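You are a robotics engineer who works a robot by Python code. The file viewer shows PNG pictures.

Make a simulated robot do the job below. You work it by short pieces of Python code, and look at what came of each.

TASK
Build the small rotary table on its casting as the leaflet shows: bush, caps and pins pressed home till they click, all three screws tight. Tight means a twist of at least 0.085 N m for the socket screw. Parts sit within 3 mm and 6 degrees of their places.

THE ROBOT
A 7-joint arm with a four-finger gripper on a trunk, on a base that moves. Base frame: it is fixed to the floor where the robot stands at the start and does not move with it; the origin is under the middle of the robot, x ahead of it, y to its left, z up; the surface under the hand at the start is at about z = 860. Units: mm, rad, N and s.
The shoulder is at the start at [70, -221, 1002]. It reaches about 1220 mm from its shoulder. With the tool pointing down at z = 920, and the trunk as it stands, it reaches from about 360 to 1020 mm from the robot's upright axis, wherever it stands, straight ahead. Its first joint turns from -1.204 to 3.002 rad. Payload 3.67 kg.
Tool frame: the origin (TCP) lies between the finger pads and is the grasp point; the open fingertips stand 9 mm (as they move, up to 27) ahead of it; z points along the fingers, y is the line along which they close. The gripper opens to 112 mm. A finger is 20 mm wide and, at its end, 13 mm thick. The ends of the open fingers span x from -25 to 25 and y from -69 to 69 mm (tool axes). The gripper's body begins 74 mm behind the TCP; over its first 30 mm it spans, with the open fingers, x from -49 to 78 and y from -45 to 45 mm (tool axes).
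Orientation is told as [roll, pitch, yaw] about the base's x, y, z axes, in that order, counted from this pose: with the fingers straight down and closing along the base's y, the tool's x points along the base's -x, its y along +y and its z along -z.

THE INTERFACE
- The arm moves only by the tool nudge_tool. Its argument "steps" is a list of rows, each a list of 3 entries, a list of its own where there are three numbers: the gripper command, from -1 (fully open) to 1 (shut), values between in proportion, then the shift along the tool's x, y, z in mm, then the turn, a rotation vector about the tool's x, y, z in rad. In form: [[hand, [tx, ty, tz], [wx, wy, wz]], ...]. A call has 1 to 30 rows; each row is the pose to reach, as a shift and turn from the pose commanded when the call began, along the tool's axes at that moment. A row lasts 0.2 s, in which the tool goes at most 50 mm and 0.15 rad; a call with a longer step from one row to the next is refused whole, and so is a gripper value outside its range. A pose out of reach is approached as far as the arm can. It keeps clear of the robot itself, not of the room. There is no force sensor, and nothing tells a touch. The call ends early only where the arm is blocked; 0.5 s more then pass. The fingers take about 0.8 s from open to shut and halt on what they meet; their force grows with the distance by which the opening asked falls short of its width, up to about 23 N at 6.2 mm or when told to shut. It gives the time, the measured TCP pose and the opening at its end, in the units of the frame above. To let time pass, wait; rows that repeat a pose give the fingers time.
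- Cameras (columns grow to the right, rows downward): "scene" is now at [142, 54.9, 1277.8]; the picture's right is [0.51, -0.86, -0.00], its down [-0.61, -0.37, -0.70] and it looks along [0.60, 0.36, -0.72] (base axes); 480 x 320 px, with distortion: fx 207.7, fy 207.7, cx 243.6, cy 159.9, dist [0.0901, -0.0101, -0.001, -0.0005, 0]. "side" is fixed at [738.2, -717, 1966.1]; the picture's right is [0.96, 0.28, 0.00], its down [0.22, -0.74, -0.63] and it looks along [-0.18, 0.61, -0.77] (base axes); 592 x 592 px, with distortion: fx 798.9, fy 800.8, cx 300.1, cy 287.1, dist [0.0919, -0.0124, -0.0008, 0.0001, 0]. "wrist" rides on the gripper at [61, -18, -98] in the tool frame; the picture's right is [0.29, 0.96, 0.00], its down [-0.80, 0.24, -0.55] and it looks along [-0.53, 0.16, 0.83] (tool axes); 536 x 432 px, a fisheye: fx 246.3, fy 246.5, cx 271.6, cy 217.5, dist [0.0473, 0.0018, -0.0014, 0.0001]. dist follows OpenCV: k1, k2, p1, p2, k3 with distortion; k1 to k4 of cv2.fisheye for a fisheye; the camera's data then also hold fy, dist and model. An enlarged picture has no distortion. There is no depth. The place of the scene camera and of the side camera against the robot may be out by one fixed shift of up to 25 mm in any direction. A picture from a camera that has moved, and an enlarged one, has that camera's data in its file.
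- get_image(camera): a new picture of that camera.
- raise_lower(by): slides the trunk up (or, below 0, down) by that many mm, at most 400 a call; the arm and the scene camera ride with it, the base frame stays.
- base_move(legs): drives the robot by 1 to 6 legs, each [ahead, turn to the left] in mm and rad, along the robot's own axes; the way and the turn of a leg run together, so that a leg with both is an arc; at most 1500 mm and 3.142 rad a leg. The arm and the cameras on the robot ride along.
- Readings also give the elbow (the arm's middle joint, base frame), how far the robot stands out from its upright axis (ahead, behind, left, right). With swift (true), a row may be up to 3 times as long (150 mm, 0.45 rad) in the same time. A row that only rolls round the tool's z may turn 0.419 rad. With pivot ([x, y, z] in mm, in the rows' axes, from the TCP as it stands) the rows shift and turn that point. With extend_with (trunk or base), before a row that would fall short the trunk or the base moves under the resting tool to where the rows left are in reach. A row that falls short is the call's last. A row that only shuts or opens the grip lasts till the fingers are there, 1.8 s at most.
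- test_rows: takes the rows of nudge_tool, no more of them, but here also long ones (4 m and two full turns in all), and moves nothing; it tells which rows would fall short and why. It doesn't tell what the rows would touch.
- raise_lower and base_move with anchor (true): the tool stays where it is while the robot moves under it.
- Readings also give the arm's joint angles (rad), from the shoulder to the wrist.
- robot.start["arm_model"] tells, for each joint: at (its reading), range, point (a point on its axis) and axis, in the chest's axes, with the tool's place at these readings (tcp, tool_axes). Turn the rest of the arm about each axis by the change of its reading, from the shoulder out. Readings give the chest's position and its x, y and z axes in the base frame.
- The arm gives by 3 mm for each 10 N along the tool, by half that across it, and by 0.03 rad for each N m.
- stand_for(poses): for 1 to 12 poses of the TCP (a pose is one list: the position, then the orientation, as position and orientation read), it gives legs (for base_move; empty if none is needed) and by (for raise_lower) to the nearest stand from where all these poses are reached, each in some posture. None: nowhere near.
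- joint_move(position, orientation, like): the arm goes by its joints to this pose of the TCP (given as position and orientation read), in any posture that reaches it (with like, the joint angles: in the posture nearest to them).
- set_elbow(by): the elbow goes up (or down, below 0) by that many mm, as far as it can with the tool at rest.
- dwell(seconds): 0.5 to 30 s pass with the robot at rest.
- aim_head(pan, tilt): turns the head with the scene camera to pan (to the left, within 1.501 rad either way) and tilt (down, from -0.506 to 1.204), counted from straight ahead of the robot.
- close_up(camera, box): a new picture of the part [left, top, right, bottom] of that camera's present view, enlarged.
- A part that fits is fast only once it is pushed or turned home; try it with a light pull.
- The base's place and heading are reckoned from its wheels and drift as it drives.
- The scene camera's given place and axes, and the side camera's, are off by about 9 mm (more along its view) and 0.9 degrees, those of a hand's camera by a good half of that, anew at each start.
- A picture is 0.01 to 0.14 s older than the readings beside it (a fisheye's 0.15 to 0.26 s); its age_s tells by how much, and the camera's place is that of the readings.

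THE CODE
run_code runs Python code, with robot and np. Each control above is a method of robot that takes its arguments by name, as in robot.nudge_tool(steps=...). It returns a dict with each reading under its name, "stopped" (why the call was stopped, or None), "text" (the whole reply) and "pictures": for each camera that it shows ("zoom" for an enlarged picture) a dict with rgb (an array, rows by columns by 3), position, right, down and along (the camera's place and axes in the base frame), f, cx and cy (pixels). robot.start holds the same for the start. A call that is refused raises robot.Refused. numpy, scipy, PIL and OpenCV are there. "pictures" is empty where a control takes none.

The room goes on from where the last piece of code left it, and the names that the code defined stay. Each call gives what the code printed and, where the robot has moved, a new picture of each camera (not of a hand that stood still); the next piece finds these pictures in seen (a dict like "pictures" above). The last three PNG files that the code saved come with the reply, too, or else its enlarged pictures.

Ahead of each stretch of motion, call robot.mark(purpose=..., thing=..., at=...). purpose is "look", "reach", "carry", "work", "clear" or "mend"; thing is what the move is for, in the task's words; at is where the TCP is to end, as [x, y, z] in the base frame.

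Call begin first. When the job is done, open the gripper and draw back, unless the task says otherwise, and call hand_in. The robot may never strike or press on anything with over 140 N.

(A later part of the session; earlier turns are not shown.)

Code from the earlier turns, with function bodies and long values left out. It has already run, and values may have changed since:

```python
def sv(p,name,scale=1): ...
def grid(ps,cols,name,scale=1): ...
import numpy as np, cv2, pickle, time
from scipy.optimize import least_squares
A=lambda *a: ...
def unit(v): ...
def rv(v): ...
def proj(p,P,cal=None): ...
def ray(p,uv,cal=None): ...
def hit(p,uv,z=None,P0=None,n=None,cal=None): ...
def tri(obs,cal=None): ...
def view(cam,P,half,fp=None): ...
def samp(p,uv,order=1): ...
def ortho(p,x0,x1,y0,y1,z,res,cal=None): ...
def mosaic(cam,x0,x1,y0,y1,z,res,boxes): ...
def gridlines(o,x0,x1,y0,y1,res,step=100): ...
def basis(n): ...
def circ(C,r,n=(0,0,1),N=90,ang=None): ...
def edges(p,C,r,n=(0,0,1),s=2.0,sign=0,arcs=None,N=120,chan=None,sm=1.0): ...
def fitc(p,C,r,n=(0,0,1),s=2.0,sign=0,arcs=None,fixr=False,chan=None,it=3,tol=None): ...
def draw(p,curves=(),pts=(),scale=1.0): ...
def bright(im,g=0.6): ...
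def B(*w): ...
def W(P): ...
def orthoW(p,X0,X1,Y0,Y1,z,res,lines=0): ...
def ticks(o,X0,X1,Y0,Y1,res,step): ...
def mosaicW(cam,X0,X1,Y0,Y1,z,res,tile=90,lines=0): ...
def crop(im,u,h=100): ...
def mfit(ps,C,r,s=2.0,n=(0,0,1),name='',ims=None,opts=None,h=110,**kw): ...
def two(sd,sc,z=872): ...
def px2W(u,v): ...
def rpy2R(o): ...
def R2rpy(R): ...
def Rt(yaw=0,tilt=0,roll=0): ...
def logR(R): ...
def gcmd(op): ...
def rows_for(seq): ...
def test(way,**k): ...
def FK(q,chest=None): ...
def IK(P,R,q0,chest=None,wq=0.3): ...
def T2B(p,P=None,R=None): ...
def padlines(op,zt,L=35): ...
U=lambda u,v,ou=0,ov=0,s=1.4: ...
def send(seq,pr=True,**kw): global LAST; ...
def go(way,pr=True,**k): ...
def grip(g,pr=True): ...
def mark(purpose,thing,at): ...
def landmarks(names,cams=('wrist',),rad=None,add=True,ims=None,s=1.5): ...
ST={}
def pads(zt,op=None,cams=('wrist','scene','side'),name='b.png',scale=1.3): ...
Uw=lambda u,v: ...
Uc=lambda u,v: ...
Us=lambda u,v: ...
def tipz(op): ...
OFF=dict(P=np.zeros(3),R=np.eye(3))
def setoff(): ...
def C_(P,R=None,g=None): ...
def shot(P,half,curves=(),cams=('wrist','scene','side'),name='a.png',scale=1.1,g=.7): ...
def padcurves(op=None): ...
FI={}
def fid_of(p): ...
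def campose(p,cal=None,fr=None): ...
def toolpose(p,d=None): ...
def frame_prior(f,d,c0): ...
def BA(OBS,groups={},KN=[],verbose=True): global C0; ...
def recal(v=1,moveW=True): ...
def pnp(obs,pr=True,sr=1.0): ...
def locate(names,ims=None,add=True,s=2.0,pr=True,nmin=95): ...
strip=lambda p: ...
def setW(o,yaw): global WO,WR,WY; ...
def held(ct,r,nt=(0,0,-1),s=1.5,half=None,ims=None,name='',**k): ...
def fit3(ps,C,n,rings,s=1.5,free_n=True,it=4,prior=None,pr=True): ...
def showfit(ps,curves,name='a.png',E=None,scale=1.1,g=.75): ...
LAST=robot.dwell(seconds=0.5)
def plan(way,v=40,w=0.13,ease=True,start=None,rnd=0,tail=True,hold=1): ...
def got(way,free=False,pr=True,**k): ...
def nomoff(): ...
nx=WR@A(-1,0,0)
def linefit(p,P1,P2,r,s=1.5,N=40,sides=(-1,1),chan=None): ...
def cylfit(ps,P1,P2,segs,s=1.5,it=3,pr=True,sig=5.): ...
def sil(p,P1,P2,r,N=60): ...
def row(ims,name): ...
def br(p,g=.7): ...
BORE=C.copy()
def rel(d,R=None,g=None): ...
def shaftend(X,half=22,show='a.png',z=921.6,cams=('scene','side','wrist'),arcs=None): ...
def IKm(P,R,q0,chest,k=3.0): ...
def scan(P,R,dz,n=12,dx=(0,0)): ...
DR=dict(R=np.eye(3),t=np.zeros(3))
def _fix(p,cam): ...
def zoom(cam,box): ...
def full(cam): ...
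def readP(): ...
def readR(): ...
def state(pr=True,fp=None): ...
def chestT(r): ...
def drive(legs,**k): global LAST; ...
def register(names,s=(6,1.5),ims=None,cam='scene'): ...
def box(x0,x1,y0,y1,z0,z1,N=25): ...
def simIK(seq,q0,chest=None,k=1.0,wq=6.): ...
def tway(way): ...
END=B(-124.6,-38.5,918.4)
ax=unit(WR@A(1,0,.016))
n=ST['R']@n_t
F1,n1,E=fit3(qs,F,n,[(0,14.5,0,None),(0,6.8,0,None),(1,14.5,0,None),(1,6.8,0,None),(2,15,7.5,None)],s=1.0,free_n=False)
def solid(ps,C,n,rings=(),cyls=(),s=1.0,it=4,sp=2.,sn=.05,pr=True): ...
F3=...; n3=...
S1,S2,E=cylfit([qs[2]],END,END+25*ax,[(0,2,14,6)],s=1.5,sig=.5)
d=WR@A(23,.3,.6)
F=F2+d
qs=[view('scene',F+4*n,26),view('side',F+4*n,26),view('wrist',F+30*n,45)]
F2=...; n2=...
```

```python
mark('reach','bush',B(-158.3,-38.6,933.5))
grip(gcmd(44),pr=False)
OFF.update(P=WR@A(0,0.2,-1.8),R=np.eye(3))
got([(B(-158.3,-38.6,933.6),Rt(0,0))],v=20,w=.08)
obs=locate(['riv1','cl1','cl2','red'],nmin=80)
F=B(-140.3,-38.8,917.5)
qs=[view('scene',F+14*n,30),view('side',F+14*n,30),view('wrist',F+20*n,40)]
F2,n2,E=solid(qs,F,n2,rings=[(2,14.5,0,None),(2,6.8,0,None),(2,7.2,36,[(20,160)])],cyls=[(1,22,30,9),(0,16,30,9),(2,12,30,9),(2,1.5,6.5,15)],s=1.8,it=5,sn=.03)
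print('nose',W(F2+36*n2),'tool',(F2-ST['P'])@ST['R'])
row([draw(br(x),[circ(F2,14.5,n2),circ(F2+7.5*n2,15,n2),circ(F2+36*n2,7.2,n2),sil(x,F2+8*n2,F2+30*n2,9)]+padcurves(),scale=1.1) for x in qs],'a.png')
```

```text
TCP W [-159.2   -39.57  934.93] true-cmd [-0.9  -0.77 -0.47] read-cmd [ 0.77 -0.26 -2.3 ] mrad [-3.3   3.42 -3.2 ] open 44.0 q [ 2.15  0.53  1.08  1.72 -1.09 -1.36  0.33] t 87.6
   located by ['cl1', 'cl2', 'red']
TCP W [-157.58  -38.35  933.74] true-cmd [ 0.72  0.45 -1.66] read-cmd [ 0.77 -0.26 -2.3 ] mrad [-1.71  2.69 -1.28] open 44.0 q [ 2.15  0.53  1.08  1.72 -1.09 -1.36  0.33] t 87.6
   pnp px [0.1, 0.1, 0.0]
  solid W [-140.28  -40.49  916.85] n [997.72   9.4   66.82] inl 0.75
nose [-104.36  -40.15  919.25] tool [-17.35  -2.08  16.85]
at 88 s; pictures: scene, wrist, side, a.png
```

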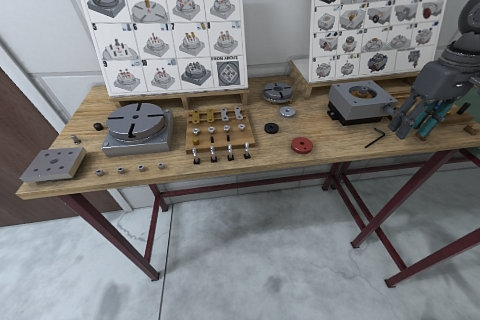

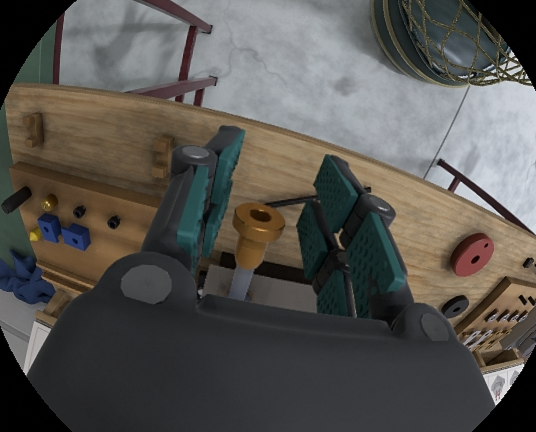

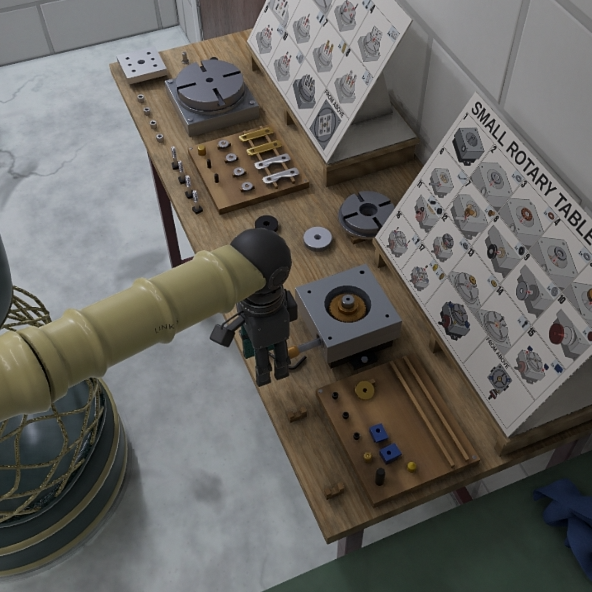

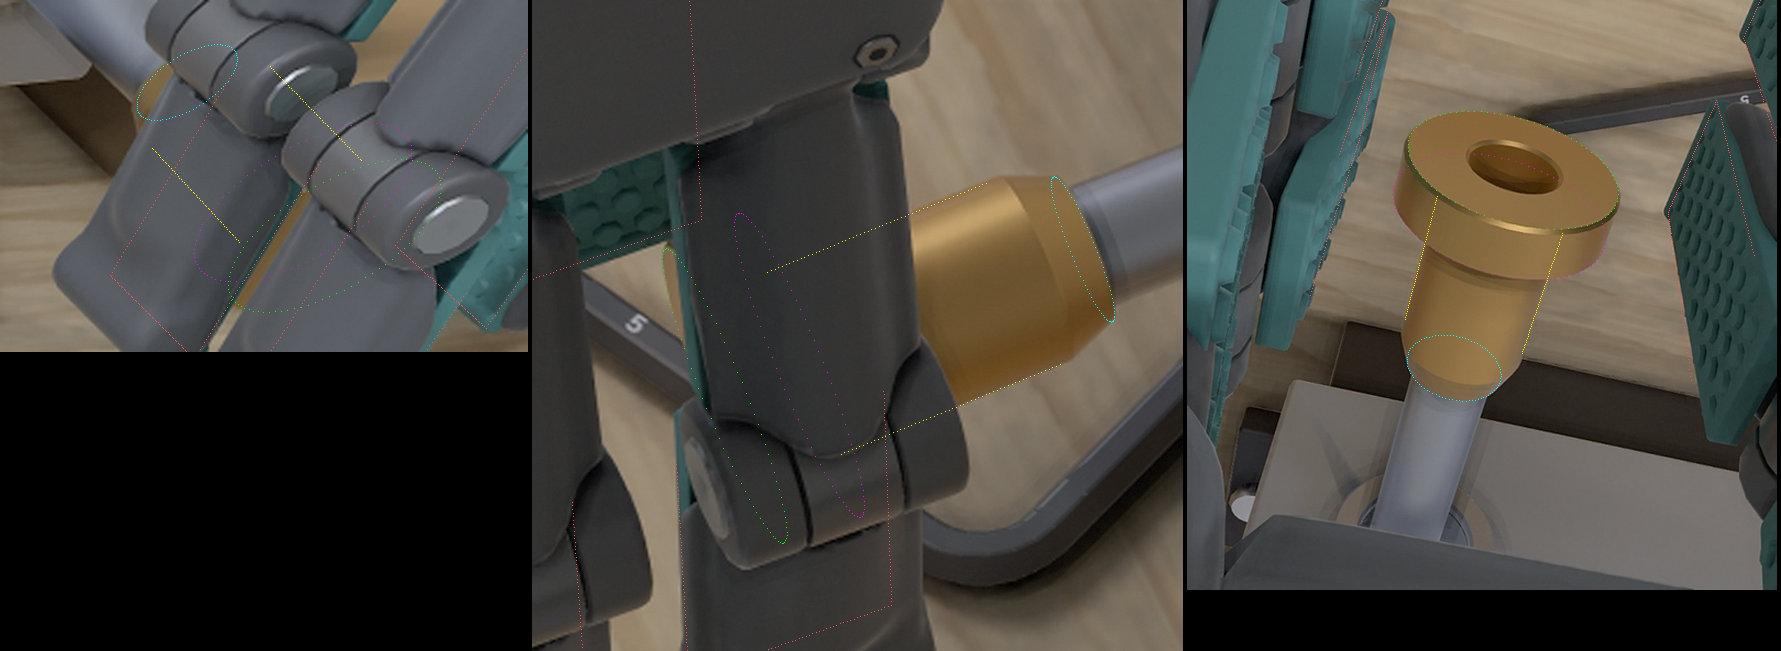

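```python
setoff()
Rg=Rt(0,3); Pg=F2-Rg@A(-18.3,0,16.5)
got([(Pg,Rg,gcmd(36))],v=3,hold=0,pr=False)
grip(gcmd(20),pr=False)
mark('work','bush',B(-93,-38,938))
Ft=A(-18.3,0,16.5); R1=Rt(0,0)
got([(B(-132,-38.2,921.0)-R1@Ft,R1),(B(-105,-37.9,921.6)-R1@Ft,)],v=6,w=.03)
obs=locate(['riv1','cl1','cl2','red','h_fr'],nmin=80); FI[ST['fid']]['free']=False
F=T2B(Ft,ST['P'],ST['R']); n=-nx; print('model',W(F))
qs=[view('scene',F+22*n,30),view('side',F+22*n,30),view('wrist',F+20*n,40)]
F2,n2,E=solid(qs,F,n,rings=[(2,14.5,0,[(300,240)]),(2,6.8,0,None)],cyls=[(1,20,30,9),(0,20,30,9),(2,14,30,9,(1,))],s=1.5,it=5,sn=.02)
print('nose',W(F2+36*n2),'tool',(F2-ST['P'])@ST['R'])
row([draw(br(x),[circ(F2,14.5,n2),circ(BORE,10,nx),circ(F2+36*n2,7.2,n2),sil(x,F2+8*n2,F2+30*n2,9)],scale=1.1) for x in qs],'a.png')
```

```text
TCP W [-124.24  -38.43  938.32] true-cmd [-0.22 -0.09 -1.44] read-cmd [ 0.6  -0.96 -2.47] mrad [ 1.06 -0.17 -5.8 ] open 28.8 q [ 2.13  0.47  1.1   1.64 -1.08 -1.36  0.31] t 90.9
   located by ['riv1', 'cl1', 'cl2', 'red', 'h_fr']
TCP W [-124.31  -38.56  937.42] true-cmd [-0.29 -0.22 -2.34] read-cmd [ 0.6  -0.96 -2.47] mrad [ 1.66  0.25 -5.54] open 28.8 q [ 2.13  0.47  1.1   1.64 -1.08 -1.36  0.31] t 90.9
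   pnp px [0.8, 0.5, 0.4, 0.1, 0.3]
model [-105.97  -38.59  920.97]
  solid W [-105.79  -38.52  920.34] n [999.59  28.21   4.42] inl 0.73
nose [-69.8  -37.51 920.5 ] tool [-18.48   0.06  17.13]
at 91 s; pictures: scene, wrist, side, a.png
```

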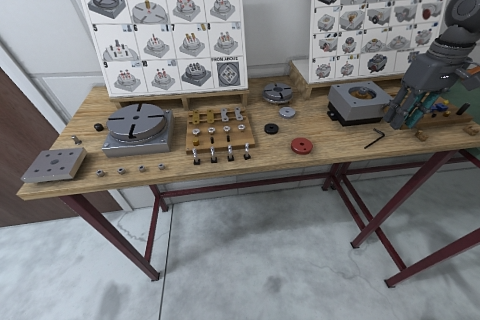

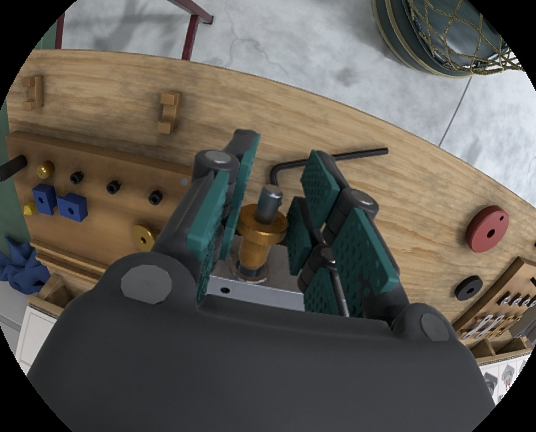

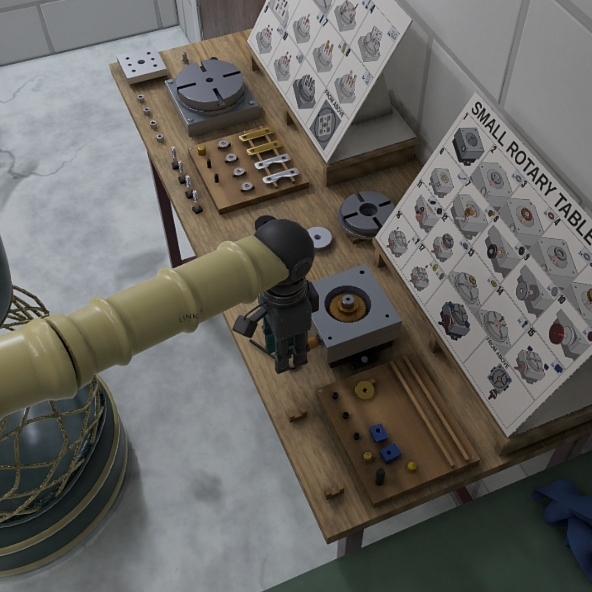

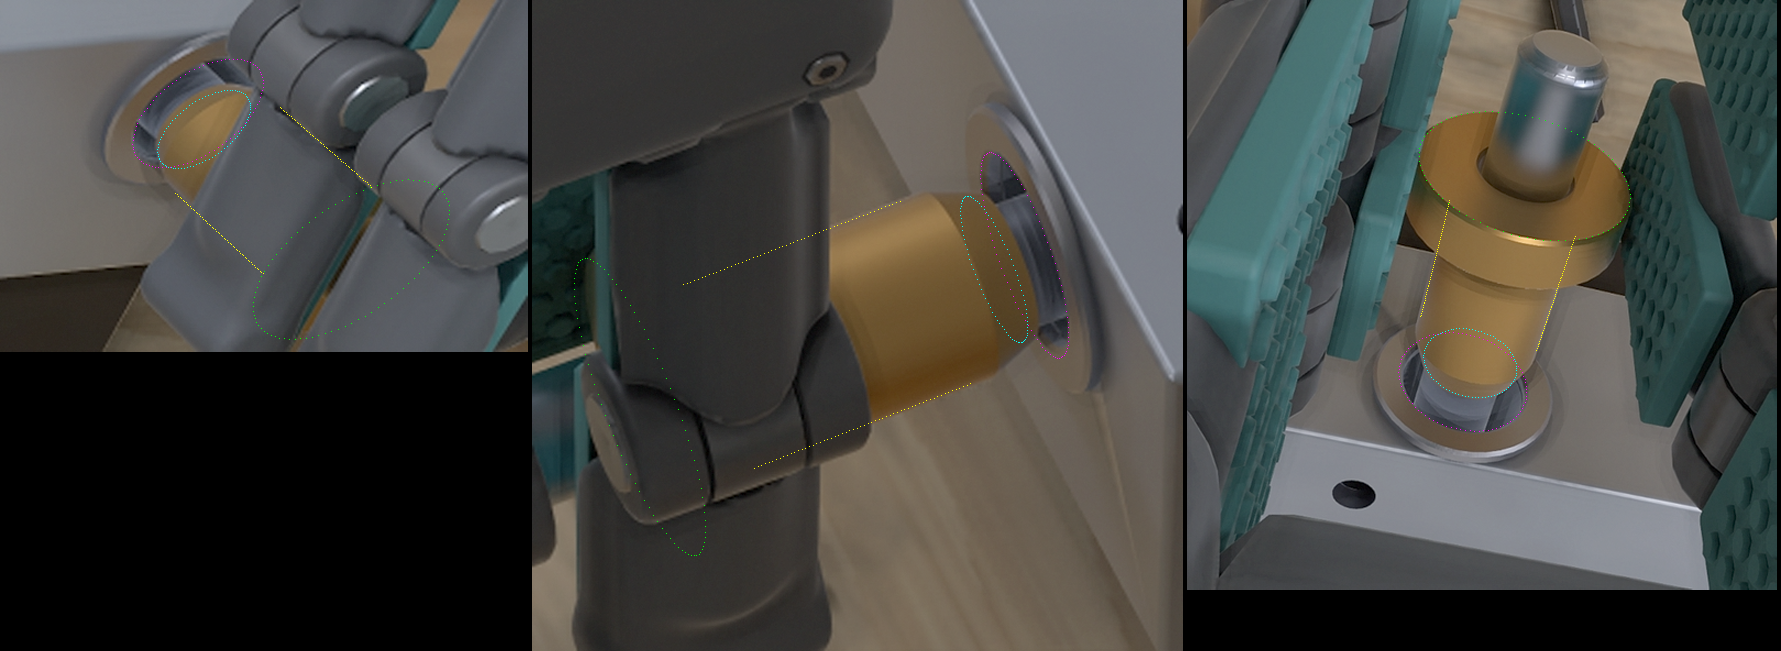

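```python
def bushfit(name='a.png'):
    obs=locate(['riv1','cl1','cl2','red','h_fr','h_fl'],nmin=80,add=False); FI[ST['fid']]['free']=False
    F=T2B(Ft,ST['P'],ST['R']); n=-nx
    qs=[view('side',F,30),view('wrist',F+2*n,32)]
    F2,n2,E=solid(qs,F,n,rings=[(1,14.5,0,[(300,240)]),(1,6.8,0,None)],s=1.5,it=5,sn=.01,sp=.5)
    print('tool',(F2-ST['P'])@ST['R'])
    row([draw(br(x),[circ(F2,14.5,n2),circ(BORE,14,nx),circ(BORE,15,nx),circ(B(-124.6,-37.9,921.6),4.8,nx)],scale=1.2) for x in qs],name)
    return F2
Ft=A(-18.5,0,17)
go([rel([5,0.5,1.0]),rel([30.5,0.5,1.0])],v=5)
F2=bushfit()
```

```text
TCP W [-94.65 -37.96 939.49] true-cmd [-1.12 -0.11 -1.28] read-cmd [-0.58 -0.59 -0.87] mrad [ 3.   -0.67 -8.63] open 28.8 q [ 2.1   0.42  1.11  1.56 -1.07 -1.37  0.29] t 92.9
   located by ['riv1', 'cl1', 'cl2', 'red', 'h_fr']
TCP W [-94.5  -37.64 939.09] true-cmd [-0.97  0.2  -1.68] read-cmd [-0.58 -0.59 -0.87] mrad [ 1.29 -0.35 -5.16] open 28.8 q [ 2.1   0.42  1.11  1.56 -1.07 -1.37  0.29] t 92.9
   pnp px [0.5, 0.2, 0.4, 0.0, 0.2]
  solid W [-75.98 -37.58 922.12] n [999.82  17.47  -7.08] inl 0.87
tool [-18.46   0.08  17.02]
at 93 s; pictures: scene, wrist, side, a.png
```

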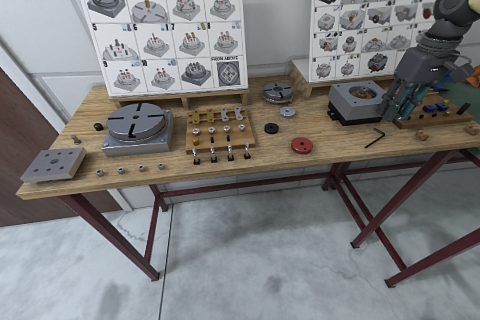

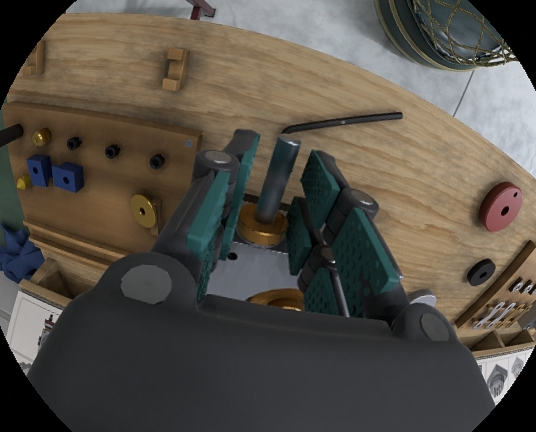

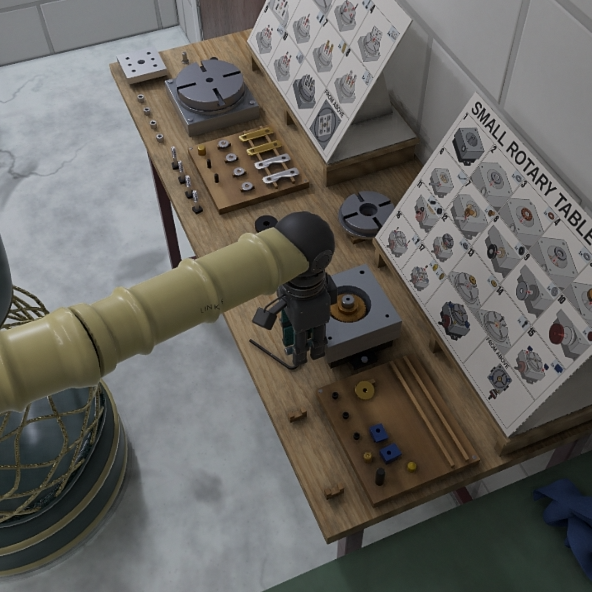

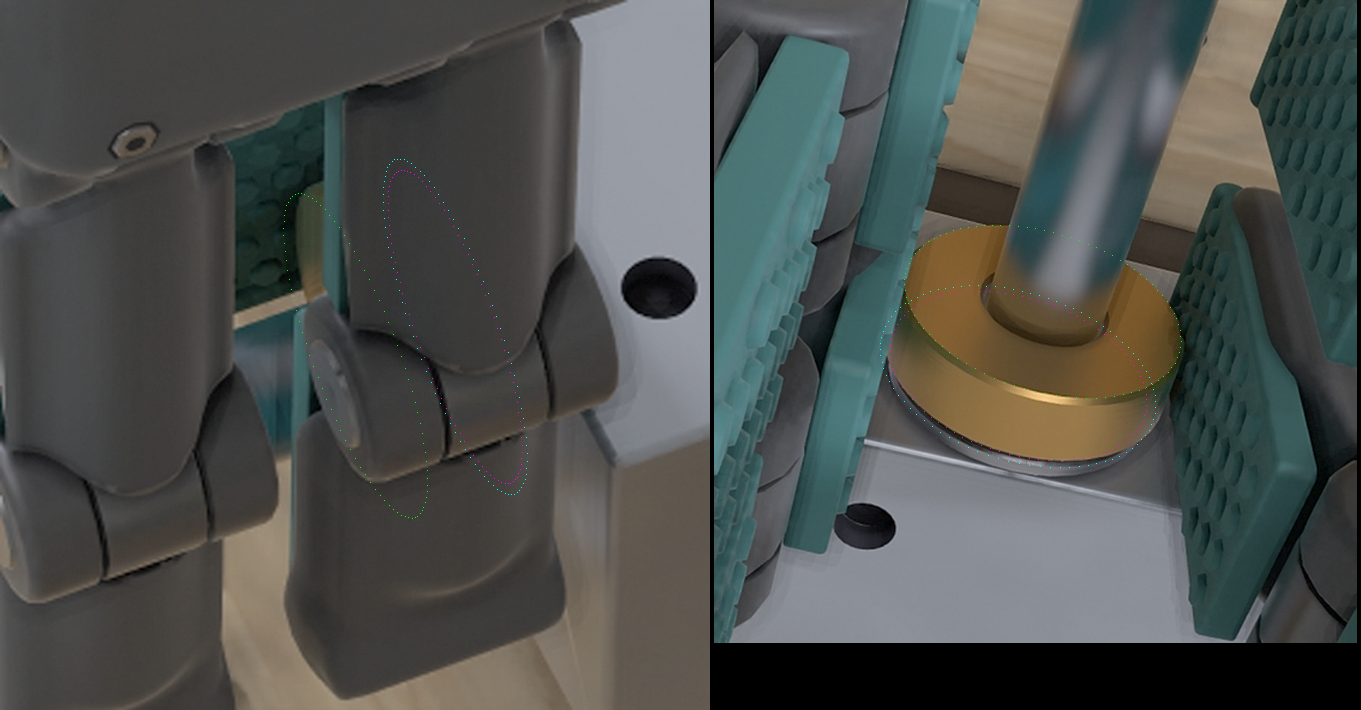

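```python
go([rel([4.5,0,-0.2])],v=1.5)
F2=bushfit()
```

```text
TCP W [-93.44 -39.88 938.98] true-cmd [-4.42 -2.03 -1.59] read-cmd [-3.88 -0.55 -0.47] mrad [ 5.22  5.11 -3.44] open 28.8 q [ 2.1   0.41  1.11  1.55 -1.07 -1.38  0.28] t 94.0
   located by ['riv1', 'cl1', 'cl2', 'red', 'h_fr']
TCP W [-93.23 -37.74 939.07] true-cmd [-4.21  0.1  -1.5 ] read-cmd [-3.88 -0.55 -0.47] mrad [ 2.55  4.14 -3.87] open 28.8 q [ 2.1   0.41  1.11  1.55 -1.07 -1.38  0.28] t 94.0
   pnp px [0.7, 0.5, 0.5, 0.1, 0.3]
  solid W [-75.04 -37.55 921.86] n [1000.      0.53    0.83] inl 0.89
tool [-18.21   0.16  17.18]
at 94 s; pictures: scene, wrist, side, a.png
```

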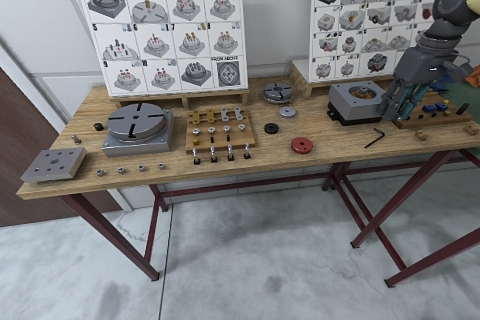

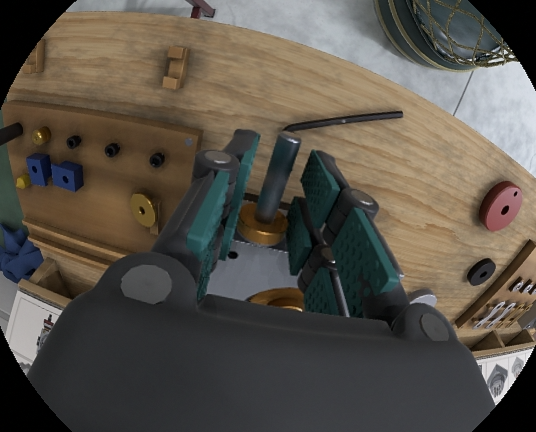

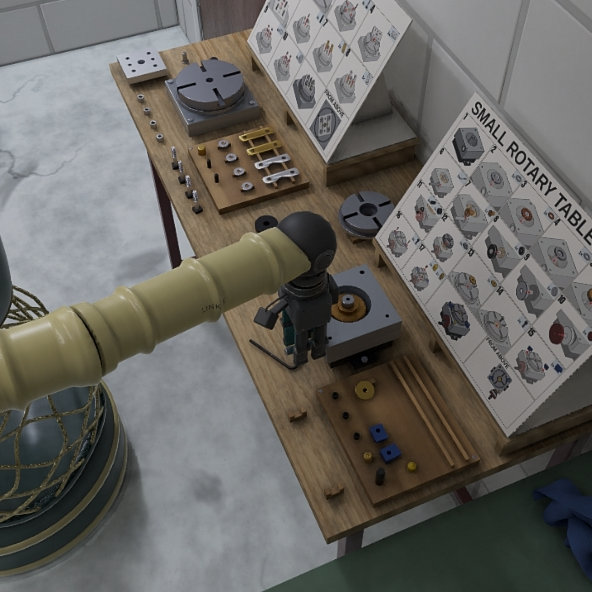

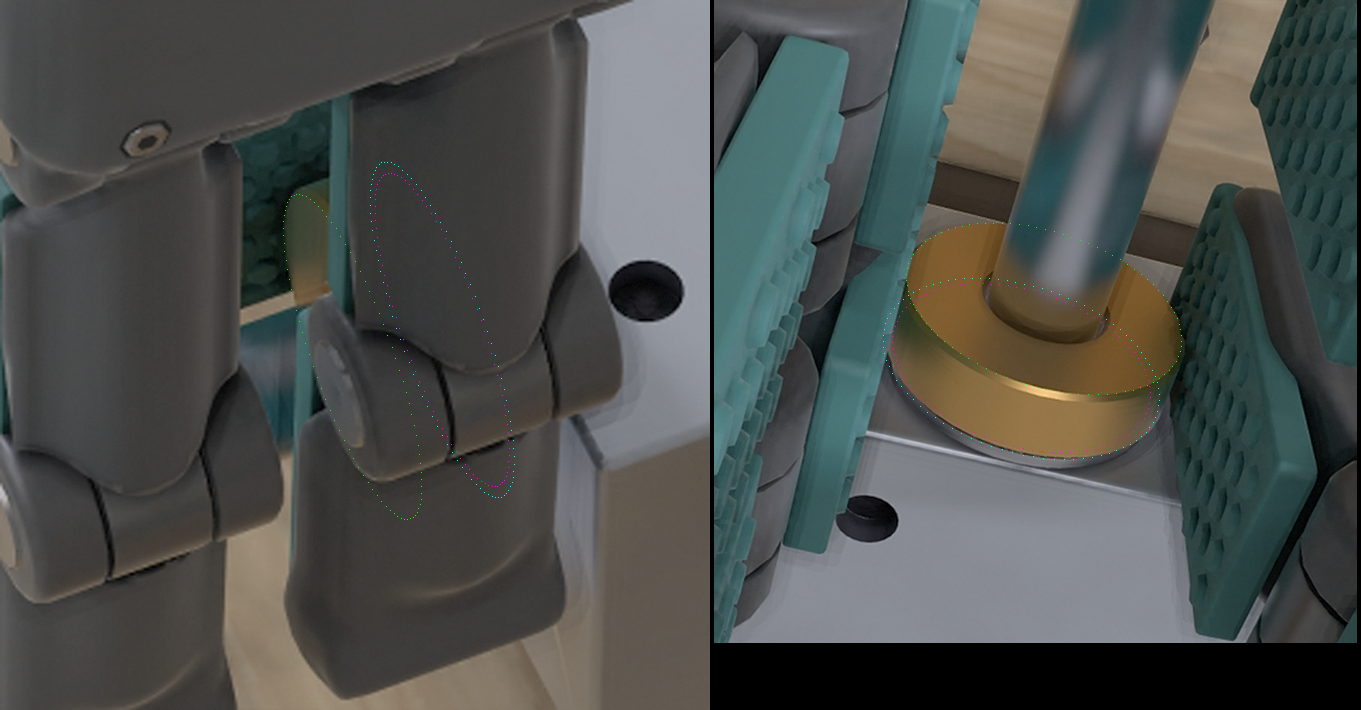

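```python
go([rel([-5.6,0,0])],v=2.5)
F2=bushfit()
```

```text
TCP W [-93.68 -38.19 939.7 ] true-cmd [ 0.94 -0.35 -0.87] read-cmd [ 1.5  -0.5  -0.67] mrad [ 3.59 -2.24 -3.18] open 28.8 q [ 2.1   0.42  1.11  1.56 -1.07 -1.37  0.29] t 94.9
   located by ['riv1', 'cl1', 'cl2', 'red', 'h_fr']
TCP W [-92.57 -37.72 938.9 ] true-cmd [ 2.05  0.13 -1.66] read-cmd [ 1.5  -0.5  -0.67] mrad [ 1.95 -1.62 -2.59] open 28.8 q [ 2.1   0.42  1.11  1.56 -1.07 -1.37  0.29] t 94.9
   pnp px [0.6, 0.2, 0.4, 0.2, 0.5]
  solid W [-74.99 -37.52 921.82] n [1000.     -0.73   -1.21] inl 0.88
tool [-17.51   0.16  17.16]
at 95 s; pictures: scene, wrist, side, a.png
```

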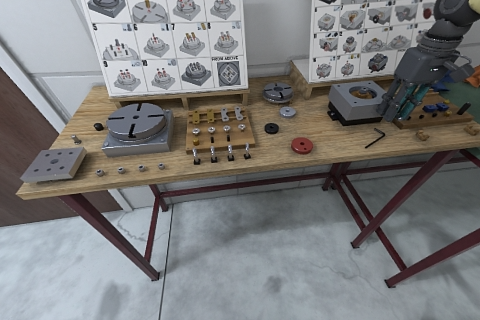

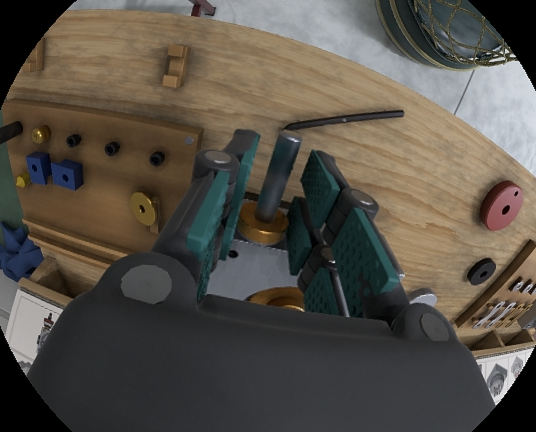

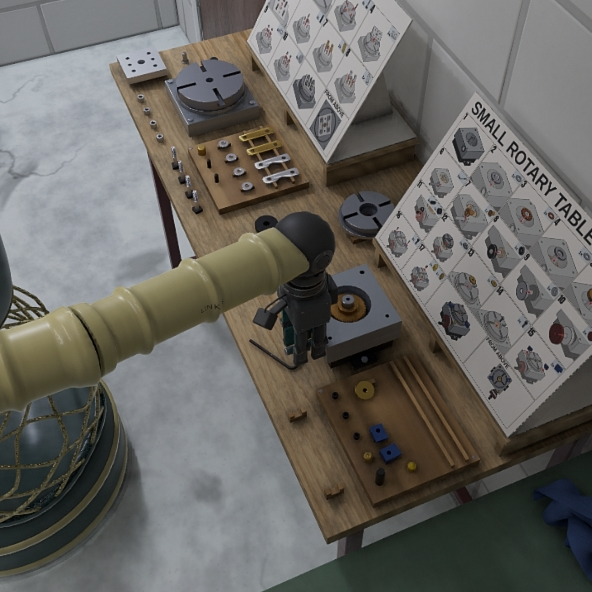

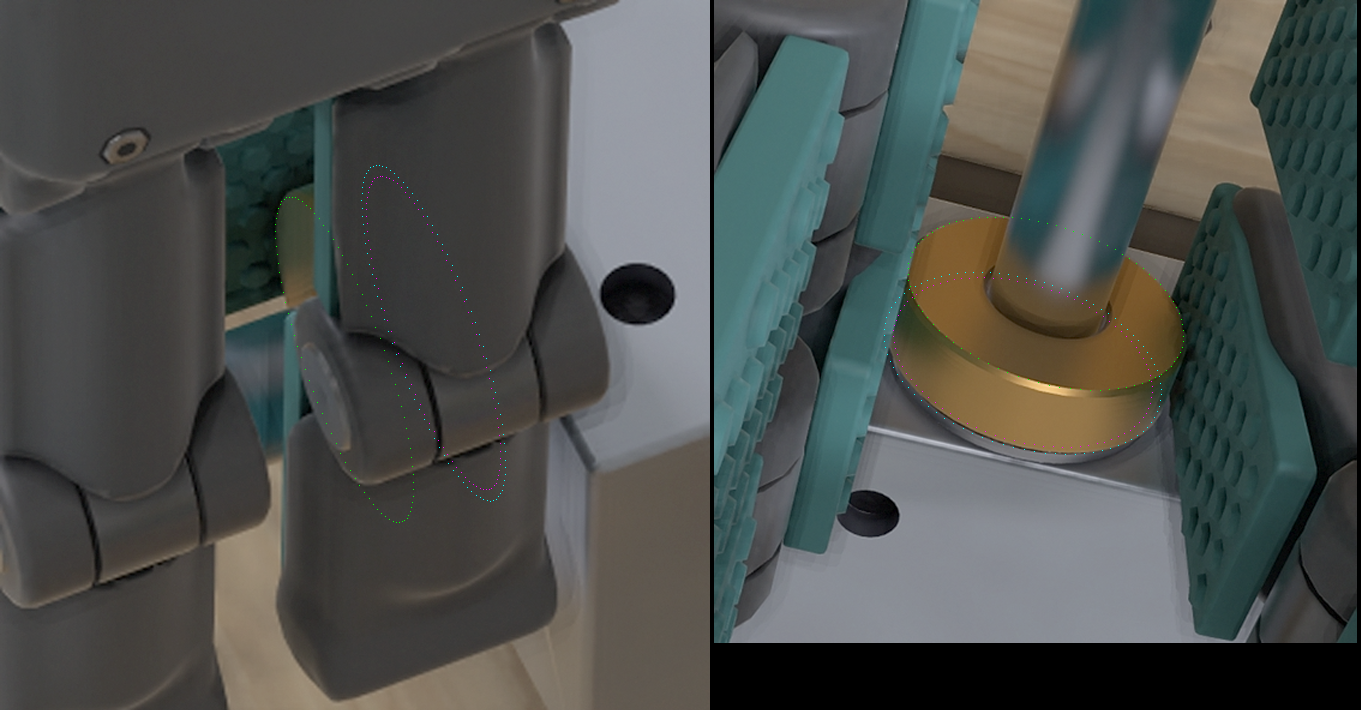

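```python
mark('clear','bush',B(-95,-38,985))
grip(gcmd(42),pr=False)
OFF.update(P=WR@A(0.2,0.2,-1.8),R=np.eye(3))
Pk=B(-34.6,275.6,870)
mark('reach','black collar',B(-34.6,275.6,888))
way=[(B(-97,-38,990),None,gcmd(44)),(B(-50,230,975),Rt(-90),gcmd(56)),(B(-34.6,275.6,940),Rt(-100)),(B(-34.6,275.6,906),)]
print(tway(way))
got(way,v=45,w=.14,rnd=18)
qs=[view('wrist',Pk,36),view('scene',Pk,40),view('side',Pk,40)]
C,n,E=solid(qs[:1],Pk,A(0,0,1),rings=[(0,21.5,0,None),(0,6.8,0,None)],s=2.5,it=5,sn=.001,sp=1)
print(W(hit(qs[0],proj(qs[0],C),z=Pk[2])))
row([draw(br(x,.55),[circ(C,21.5),circ(C,6.8)]+padcurves(),scale=1.1) for x in qs],'a.png')
```

```text
every row is in reach
TCP W [-33.71 273.31 905.17] true-cmd [ 1.09 -2.09 -2.63] read-cmd [ 1.15 -1.89 -1.4 ] mrad [-0.05  4.4   1.06] open 55.8 q [ 2.34 -0.1   0.94  1.6  -0.67 -1.05  2.23] t 100.0
  solid W [-33.45 274.95 870.57] n [ 19.11 -34.42 999.22] inl 0.72
[-33.42 274.7  870.  ]
at 100 s; pictures: scene, wrist, side, a.png
```

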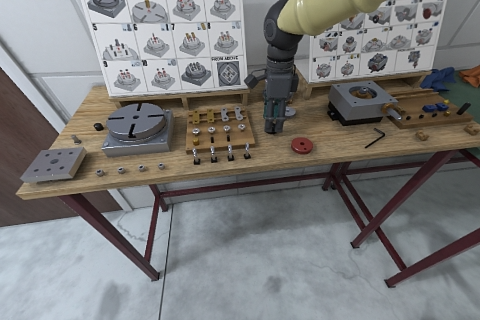

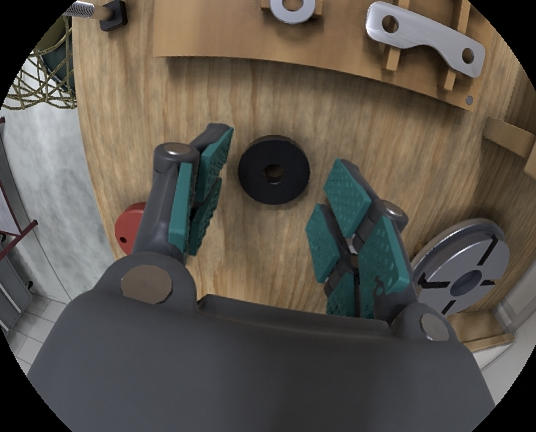

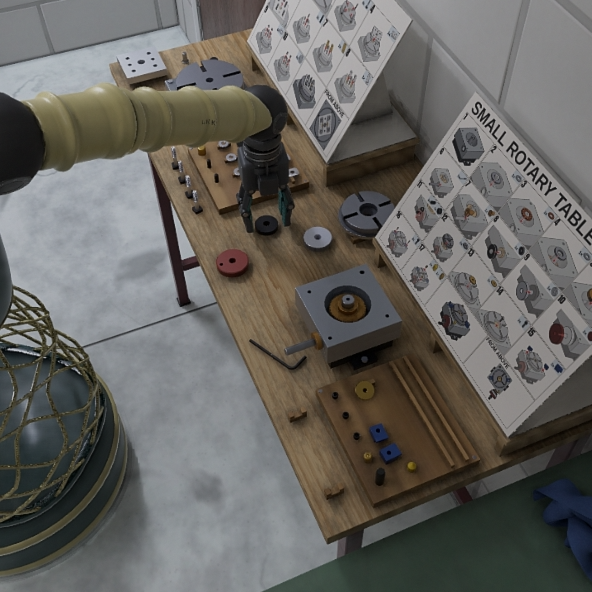

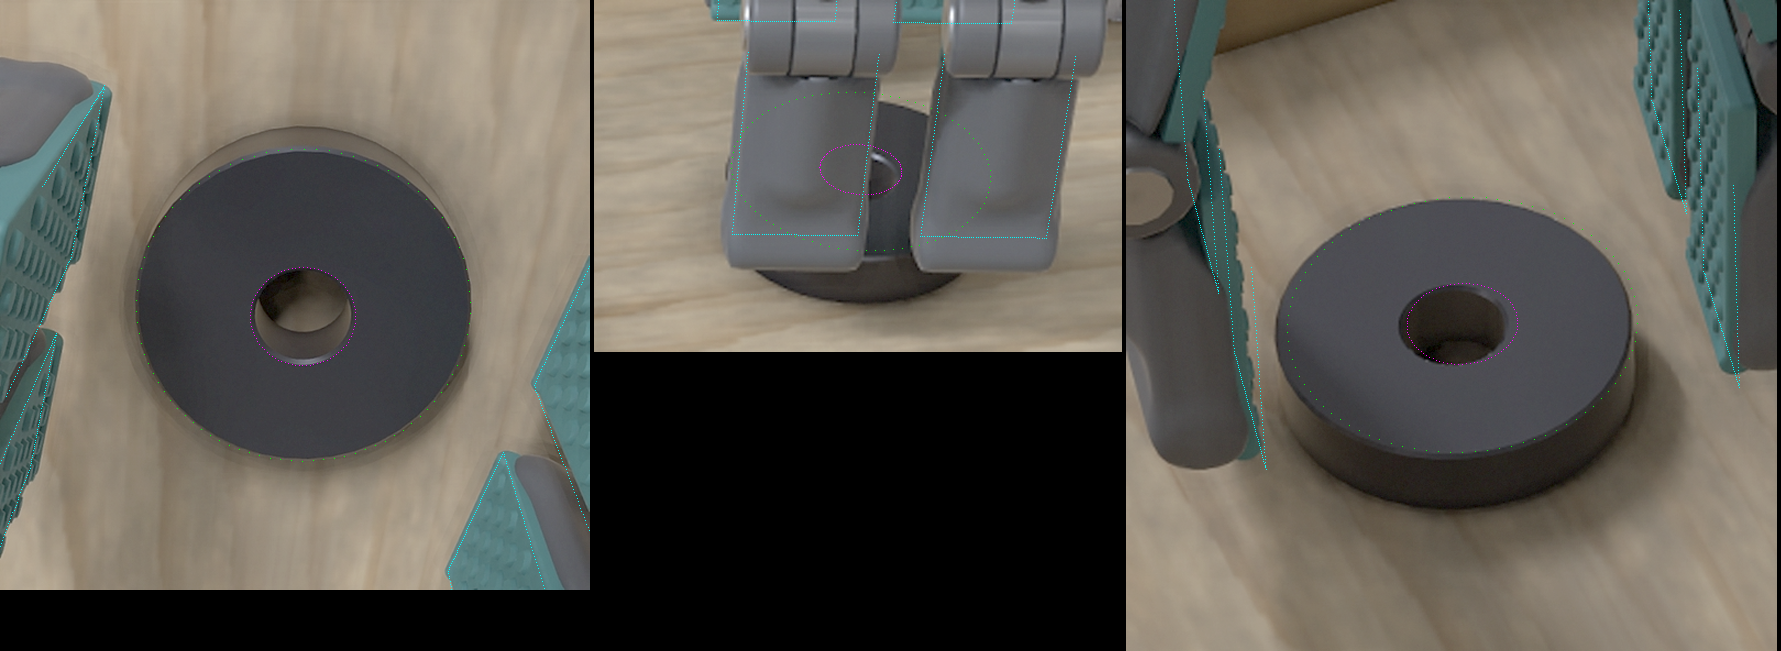

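```python
go([rel([0.25,1.5,-8]),rel([0.25,1.5,-17.2])],v=8,pr=False,hold=0)
grip(gcmd(35))
q=view('wrist',Pk,36); C,n,E=solid([q],T2B([0,0,18.2],ST['P'],ST['R']),A(0,0,1),rings=[(0,21.5,0,None),(0,6.8,0,None)],s=1.5,it=5,sn=.001,sp=1); print('tool',(C-ST['P'])@ST['R'])
mark('carry','black collar',B(-103,-38,921.6))
go([rel([-25,0,70])],v=35,hold=0,tail=False)
Rh=Rt(0,90,180); Ph=B(-180,-38,922)
def toreck(P,R): return DR['R'].T@(P-DR['t']),DR['R'].T@R
def jpath(q0,q1,n=11):
    for s in np.linspace(0,1,n):
        p,r,pts,_=FK(A(q0)+s*(A(q1)-A(q0))); p=DR['R']@p+DR['t']; r=DR['R']@r
        print('  TCP',W(p).round(),'z',(r[:,2]@WR).round(2),'cam',W(p+r@A(75,-20,-105)).round(),'elbow',W(pts[3]).round())
q0=A(LAST['joint angles'])
for like in([2.3,0.6,0.6,2.24,-0.7,0.9,2.6],[1.9,0.9,1.0,2.24,-0.5,0.65,2.15]):
    q1,e=IK(*toreck(Ph,Rh),A(like),wq=3); print(q1,e); jpath(q0,q1,7)
sv(draw(br(q,.55),[circ(C,21.5),circ(C,6.8)]),'a.png')
```

```text
TCP W [-33.99 277.73 888.64] true-cmd [ 0.56  0.83 -1.96] read-cmd [ 0.36  1.6  -1.8 ] mrad [ 0.62  2.39 -0.1 ] open 42.4 q [ 2.32 -0.12  0.93  1.61 -0.68 -1.02  2.25] t 102.1
  solid W [-33.94 276.55 870.1 ] n [   0.11   -0.5  1000.  ] inl 0.81
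tool [-1.15  0.3  18.54]
TCP W [-60.77 275.24 958.34] true-cmd [-1.22 -1.66 -2.26] read-cmd [-1.24 -0.22 -2.4 ] mrad [-0.47 -2.33  1.23] open 35.2 q [ 2.41 -0.05  0.98  1.64 -0.64 -1.09  2.24] t 103.7
[ 2.27  0.71  0.5   2.26 -0.74  0.87  2.63] 0.006578837756161618
  TCP [-61. 275. 959.] z [ 0.  0. -1.] cam [ -67.  352. 1064.] elbow [-456.   86. 1375.]
  TCP [-45. 222. 935.] z [ 0.23  0.16 -0.96] cam [ -66.  282. 1049.] elbow [-490.   26. 1367.]
  TCP [-41. 170. 920.] z [ 0.46  0.26 -0.85] cam [ -78.  213. 1038.] elbow [-529.  -30. 1353.]
  TCP [-51. 118. 913.] z [ 0.67  0.31 -0.68] cam [-105.  147. 1028.] elbow [-573.  -81. 1332.]
  TCP [-76.  65. 913.] z [ 0.84  0.28 -0.46] cam [-149.   85. 1019.] elbow [-621. -125. 1306.]
  TCP [-119.   13.  917.] z [ 0.96  0.18 -0.23] cam [-209.   29. 1009.] elbow [-672. -162. 1275.]
  TCP [-180.  -38.  922.] z [ 1. -0. -0.] cam [-285.  -18.  997.] elbow [-725. -190. 1240.]
[ 1.89  0.99  1.    2.26 -0.56  0.63  2.17] 0.006214213770791266
  TCP [-61. 275. 959.] z [ 0.  0. -1.] cam [ -67.  352. 1064.] elbow [-456.   86. 1375.]
  TCP [-53. 249. 941.] z [ 0.19  0.27 -0.94] cam [ -76.  296. 1060.] elbow [-489.   -4. 1344.]
  TCP [-51. 217. 933.] z [ 0.41  0.45 -0.79] cam [ -93.  236. 1055.] elbow [-532.  -83. 1300.]
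  TCP [-58. 172. 933.] z [ 0.62  0.53 -0.58] cam [-121.  173. 1048.] elbow [-586. -149. 1249.]
  TCP [-79. 112. 934.] z [ 0.81  0.46 -0.35] cam [-161.  106. 1036.] elbow [-650. -199. 1192.]
  TCP [-118.   39.  932.] z [ 0.95  0.28 -0.15] cam [-215.   41. 1019.] elbow [-723. -230. 1136.]
  TCP [-180.  -38.  922.] z [ 1. -0. -0.] cam [-285.  -18.  997.] elbow [-803. -243. 1084.]
at 104 s; pictures: scene, wrist, side, a.png
```

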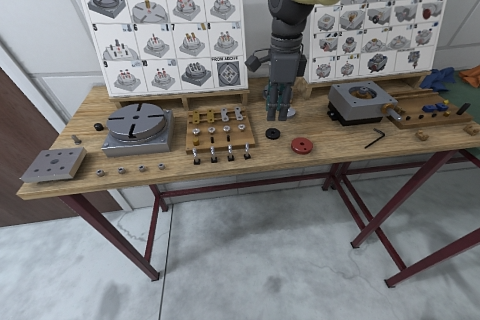

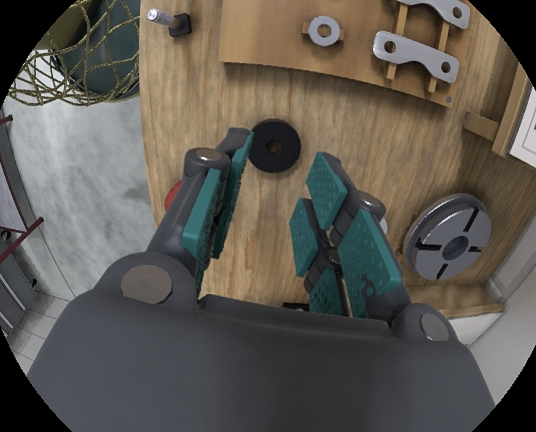

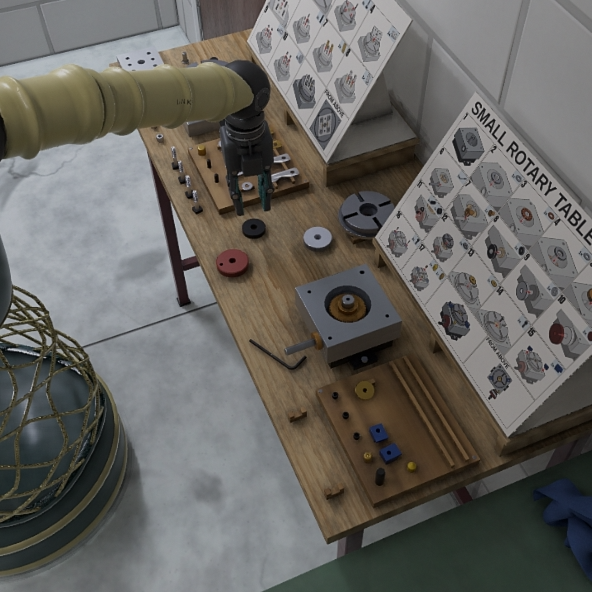

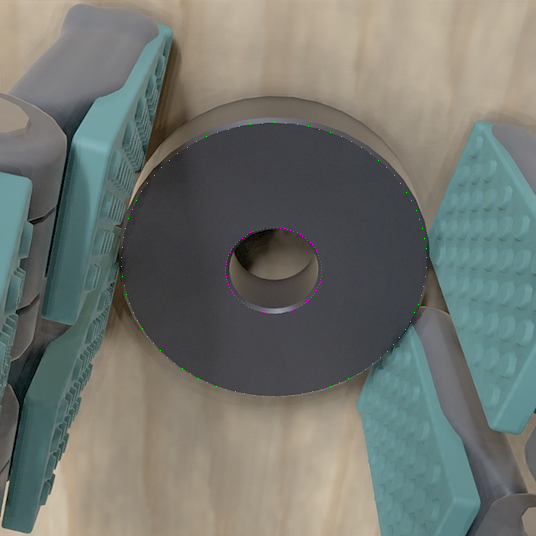

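```python
fs,fd,fw=full('scene'),full('side'),full('wrist')
Pk2,e=tri([(fs,(273.5,132)),(fd,(254,226.5)),(fw,(274,147))]); print(W(Pk2),e)
qs=[view(c,Pk2,45) for c in('wrist','scene','side')]
C,n,E=solid(qs[1:],Pk2,A(0,0,1),rings=[(0,21.5,0,None),(0,6.8,0,None),(1,21.5,0,None),(1,6.8,0,None)],s=2.5,it=5,sn=.05,sp=3)
row([draw(br(x,.55),[circ(C,21.5,n),circ(C,6.8,n)],scale=1.1) for x in qs],'a.png')
print(LAST['text'])
```

```text
[-59.39 276.57 871.36] [0.7, 0.69, 1.05]
  solid W [-59.12 277.51 870.17] n [  4.13  -0.48 999.99] inl 0.78
t: 103.7
position: [370.0, 236.3, 957.8]
orientation: [-0.001, 0.002, -1.051]
opening: 35.2
joint angles: [2.409, -0.052, 0.979, 1.644, -0.644, -1.094, 2.238]
elbow: [189.3, -163.5, 1371.6]
joints allow a turn about the tool's z of: [1.047, -5.585]
trunk travel left (down, up): [-450.0, 390.0]
robot x, y, heading: [-245.0, -0.0, 0.006]
stands out: [678.0, 280.0, 302.0, 300.0]
chest position: [-246.8, -0.4, 1002.6]
chest axes: [[1.0, 0.0042, 0.0], [-0.0042, 1.0, 0.0001], [0.0, -0.0001, 1.0]]
head pan, tilt: [0.539, 0.799]
at 104 s; pictures: a.png
```

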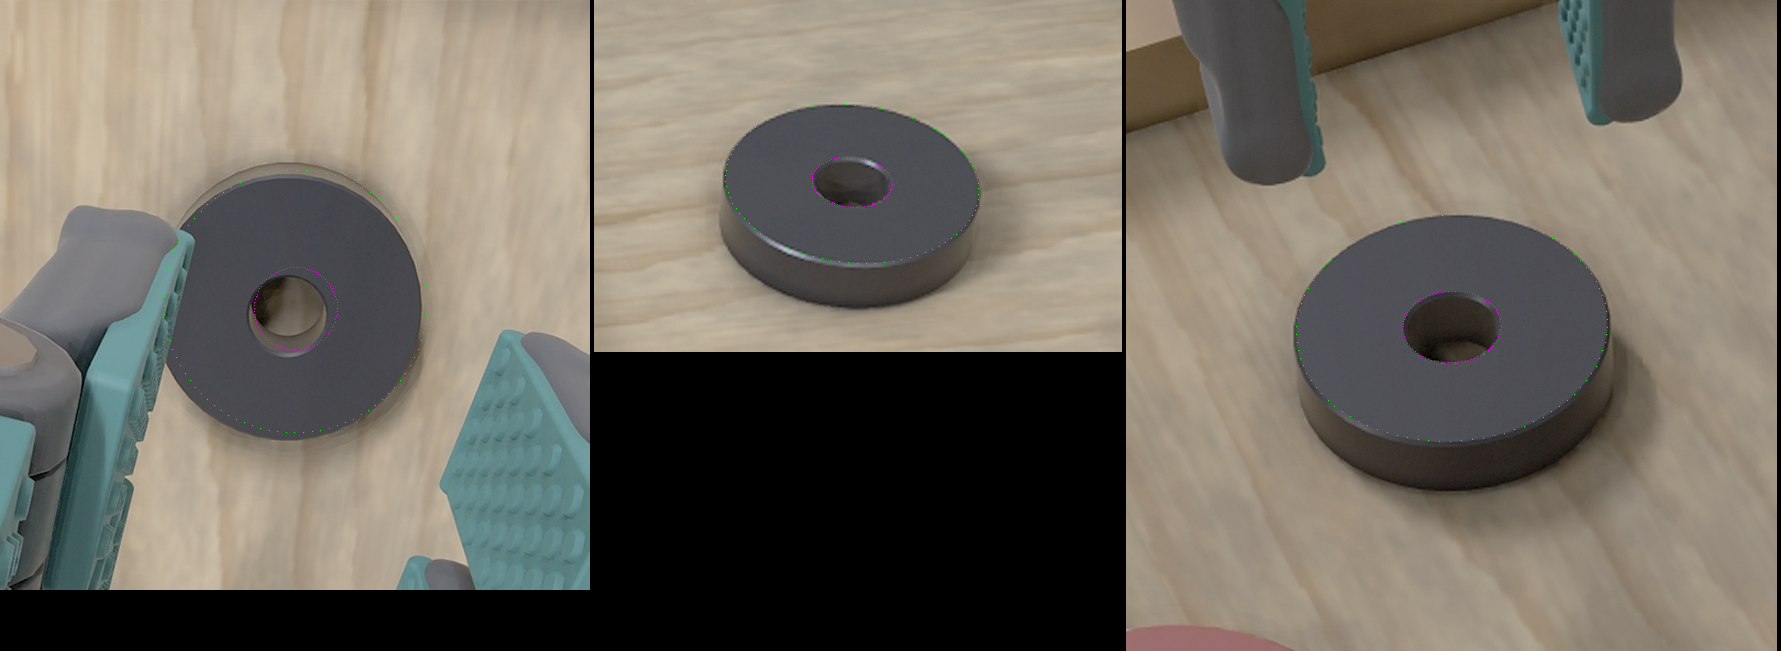

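```python
Pk=B(-59.1,277.5,870); Rg=Rt(-100)
Pg=Pk-Rg@A(-15,0,17.6)
mark('mend','black collar',Pg)
OFF.update(P=WR@A(0.3,0.0,-1.6),R=np.eye(3))
got([(Pg+A(0,0,35),Rg,gcmd(56)),(Pg,)],v=20,rnd=10)
def discfit(ct,ro,ri,s=1.5,arcs=None,sn=.01,show=None,half=None):
    C=T2B(ct,ST['P'],ST['R']); q=view('wrist',C,half or ro*1.5); n=-ST['R'][:,2]
    C,n,E=solid([q],C,n,rings=[(0,ro,0,arcs),(0,ri,0,None)],s=s,it=5,sn=sn,sp=1,pr=False); c=(C-ST['P'])@ST['R']; print('  disc tool',c,'n',n@ST['R']*1000,'W',W(C))
    im=draw(br(q,.55),[circ(C,ro,n),circ(C,ri,n)])
    if show: sv(im,show)
    return c,im
c,i1=discfit([-15,0,17.6],21.5,6.8,s=2.5)
sv(i1,'a.png')
```

```text
TCP W [-56.87 293.12 886.1 ] true-cmd [-0.08  0.85 -3.1 ] read-cmd [ 1.17  0.01 -1.9 ] mrad [-1.75  0.77 -0.2 ] open 56.3 q [ 2.35 -0.11  0.94  1.67 -0.69 -0.99  2.29] t 105.4
  disc tool [-14.37   0.35  15.41] n [ -27.9    12.74 -999.53] W [-59.04 278.88 870.72]
at 105 s; pictures: scene, wrist, side, a.png
```

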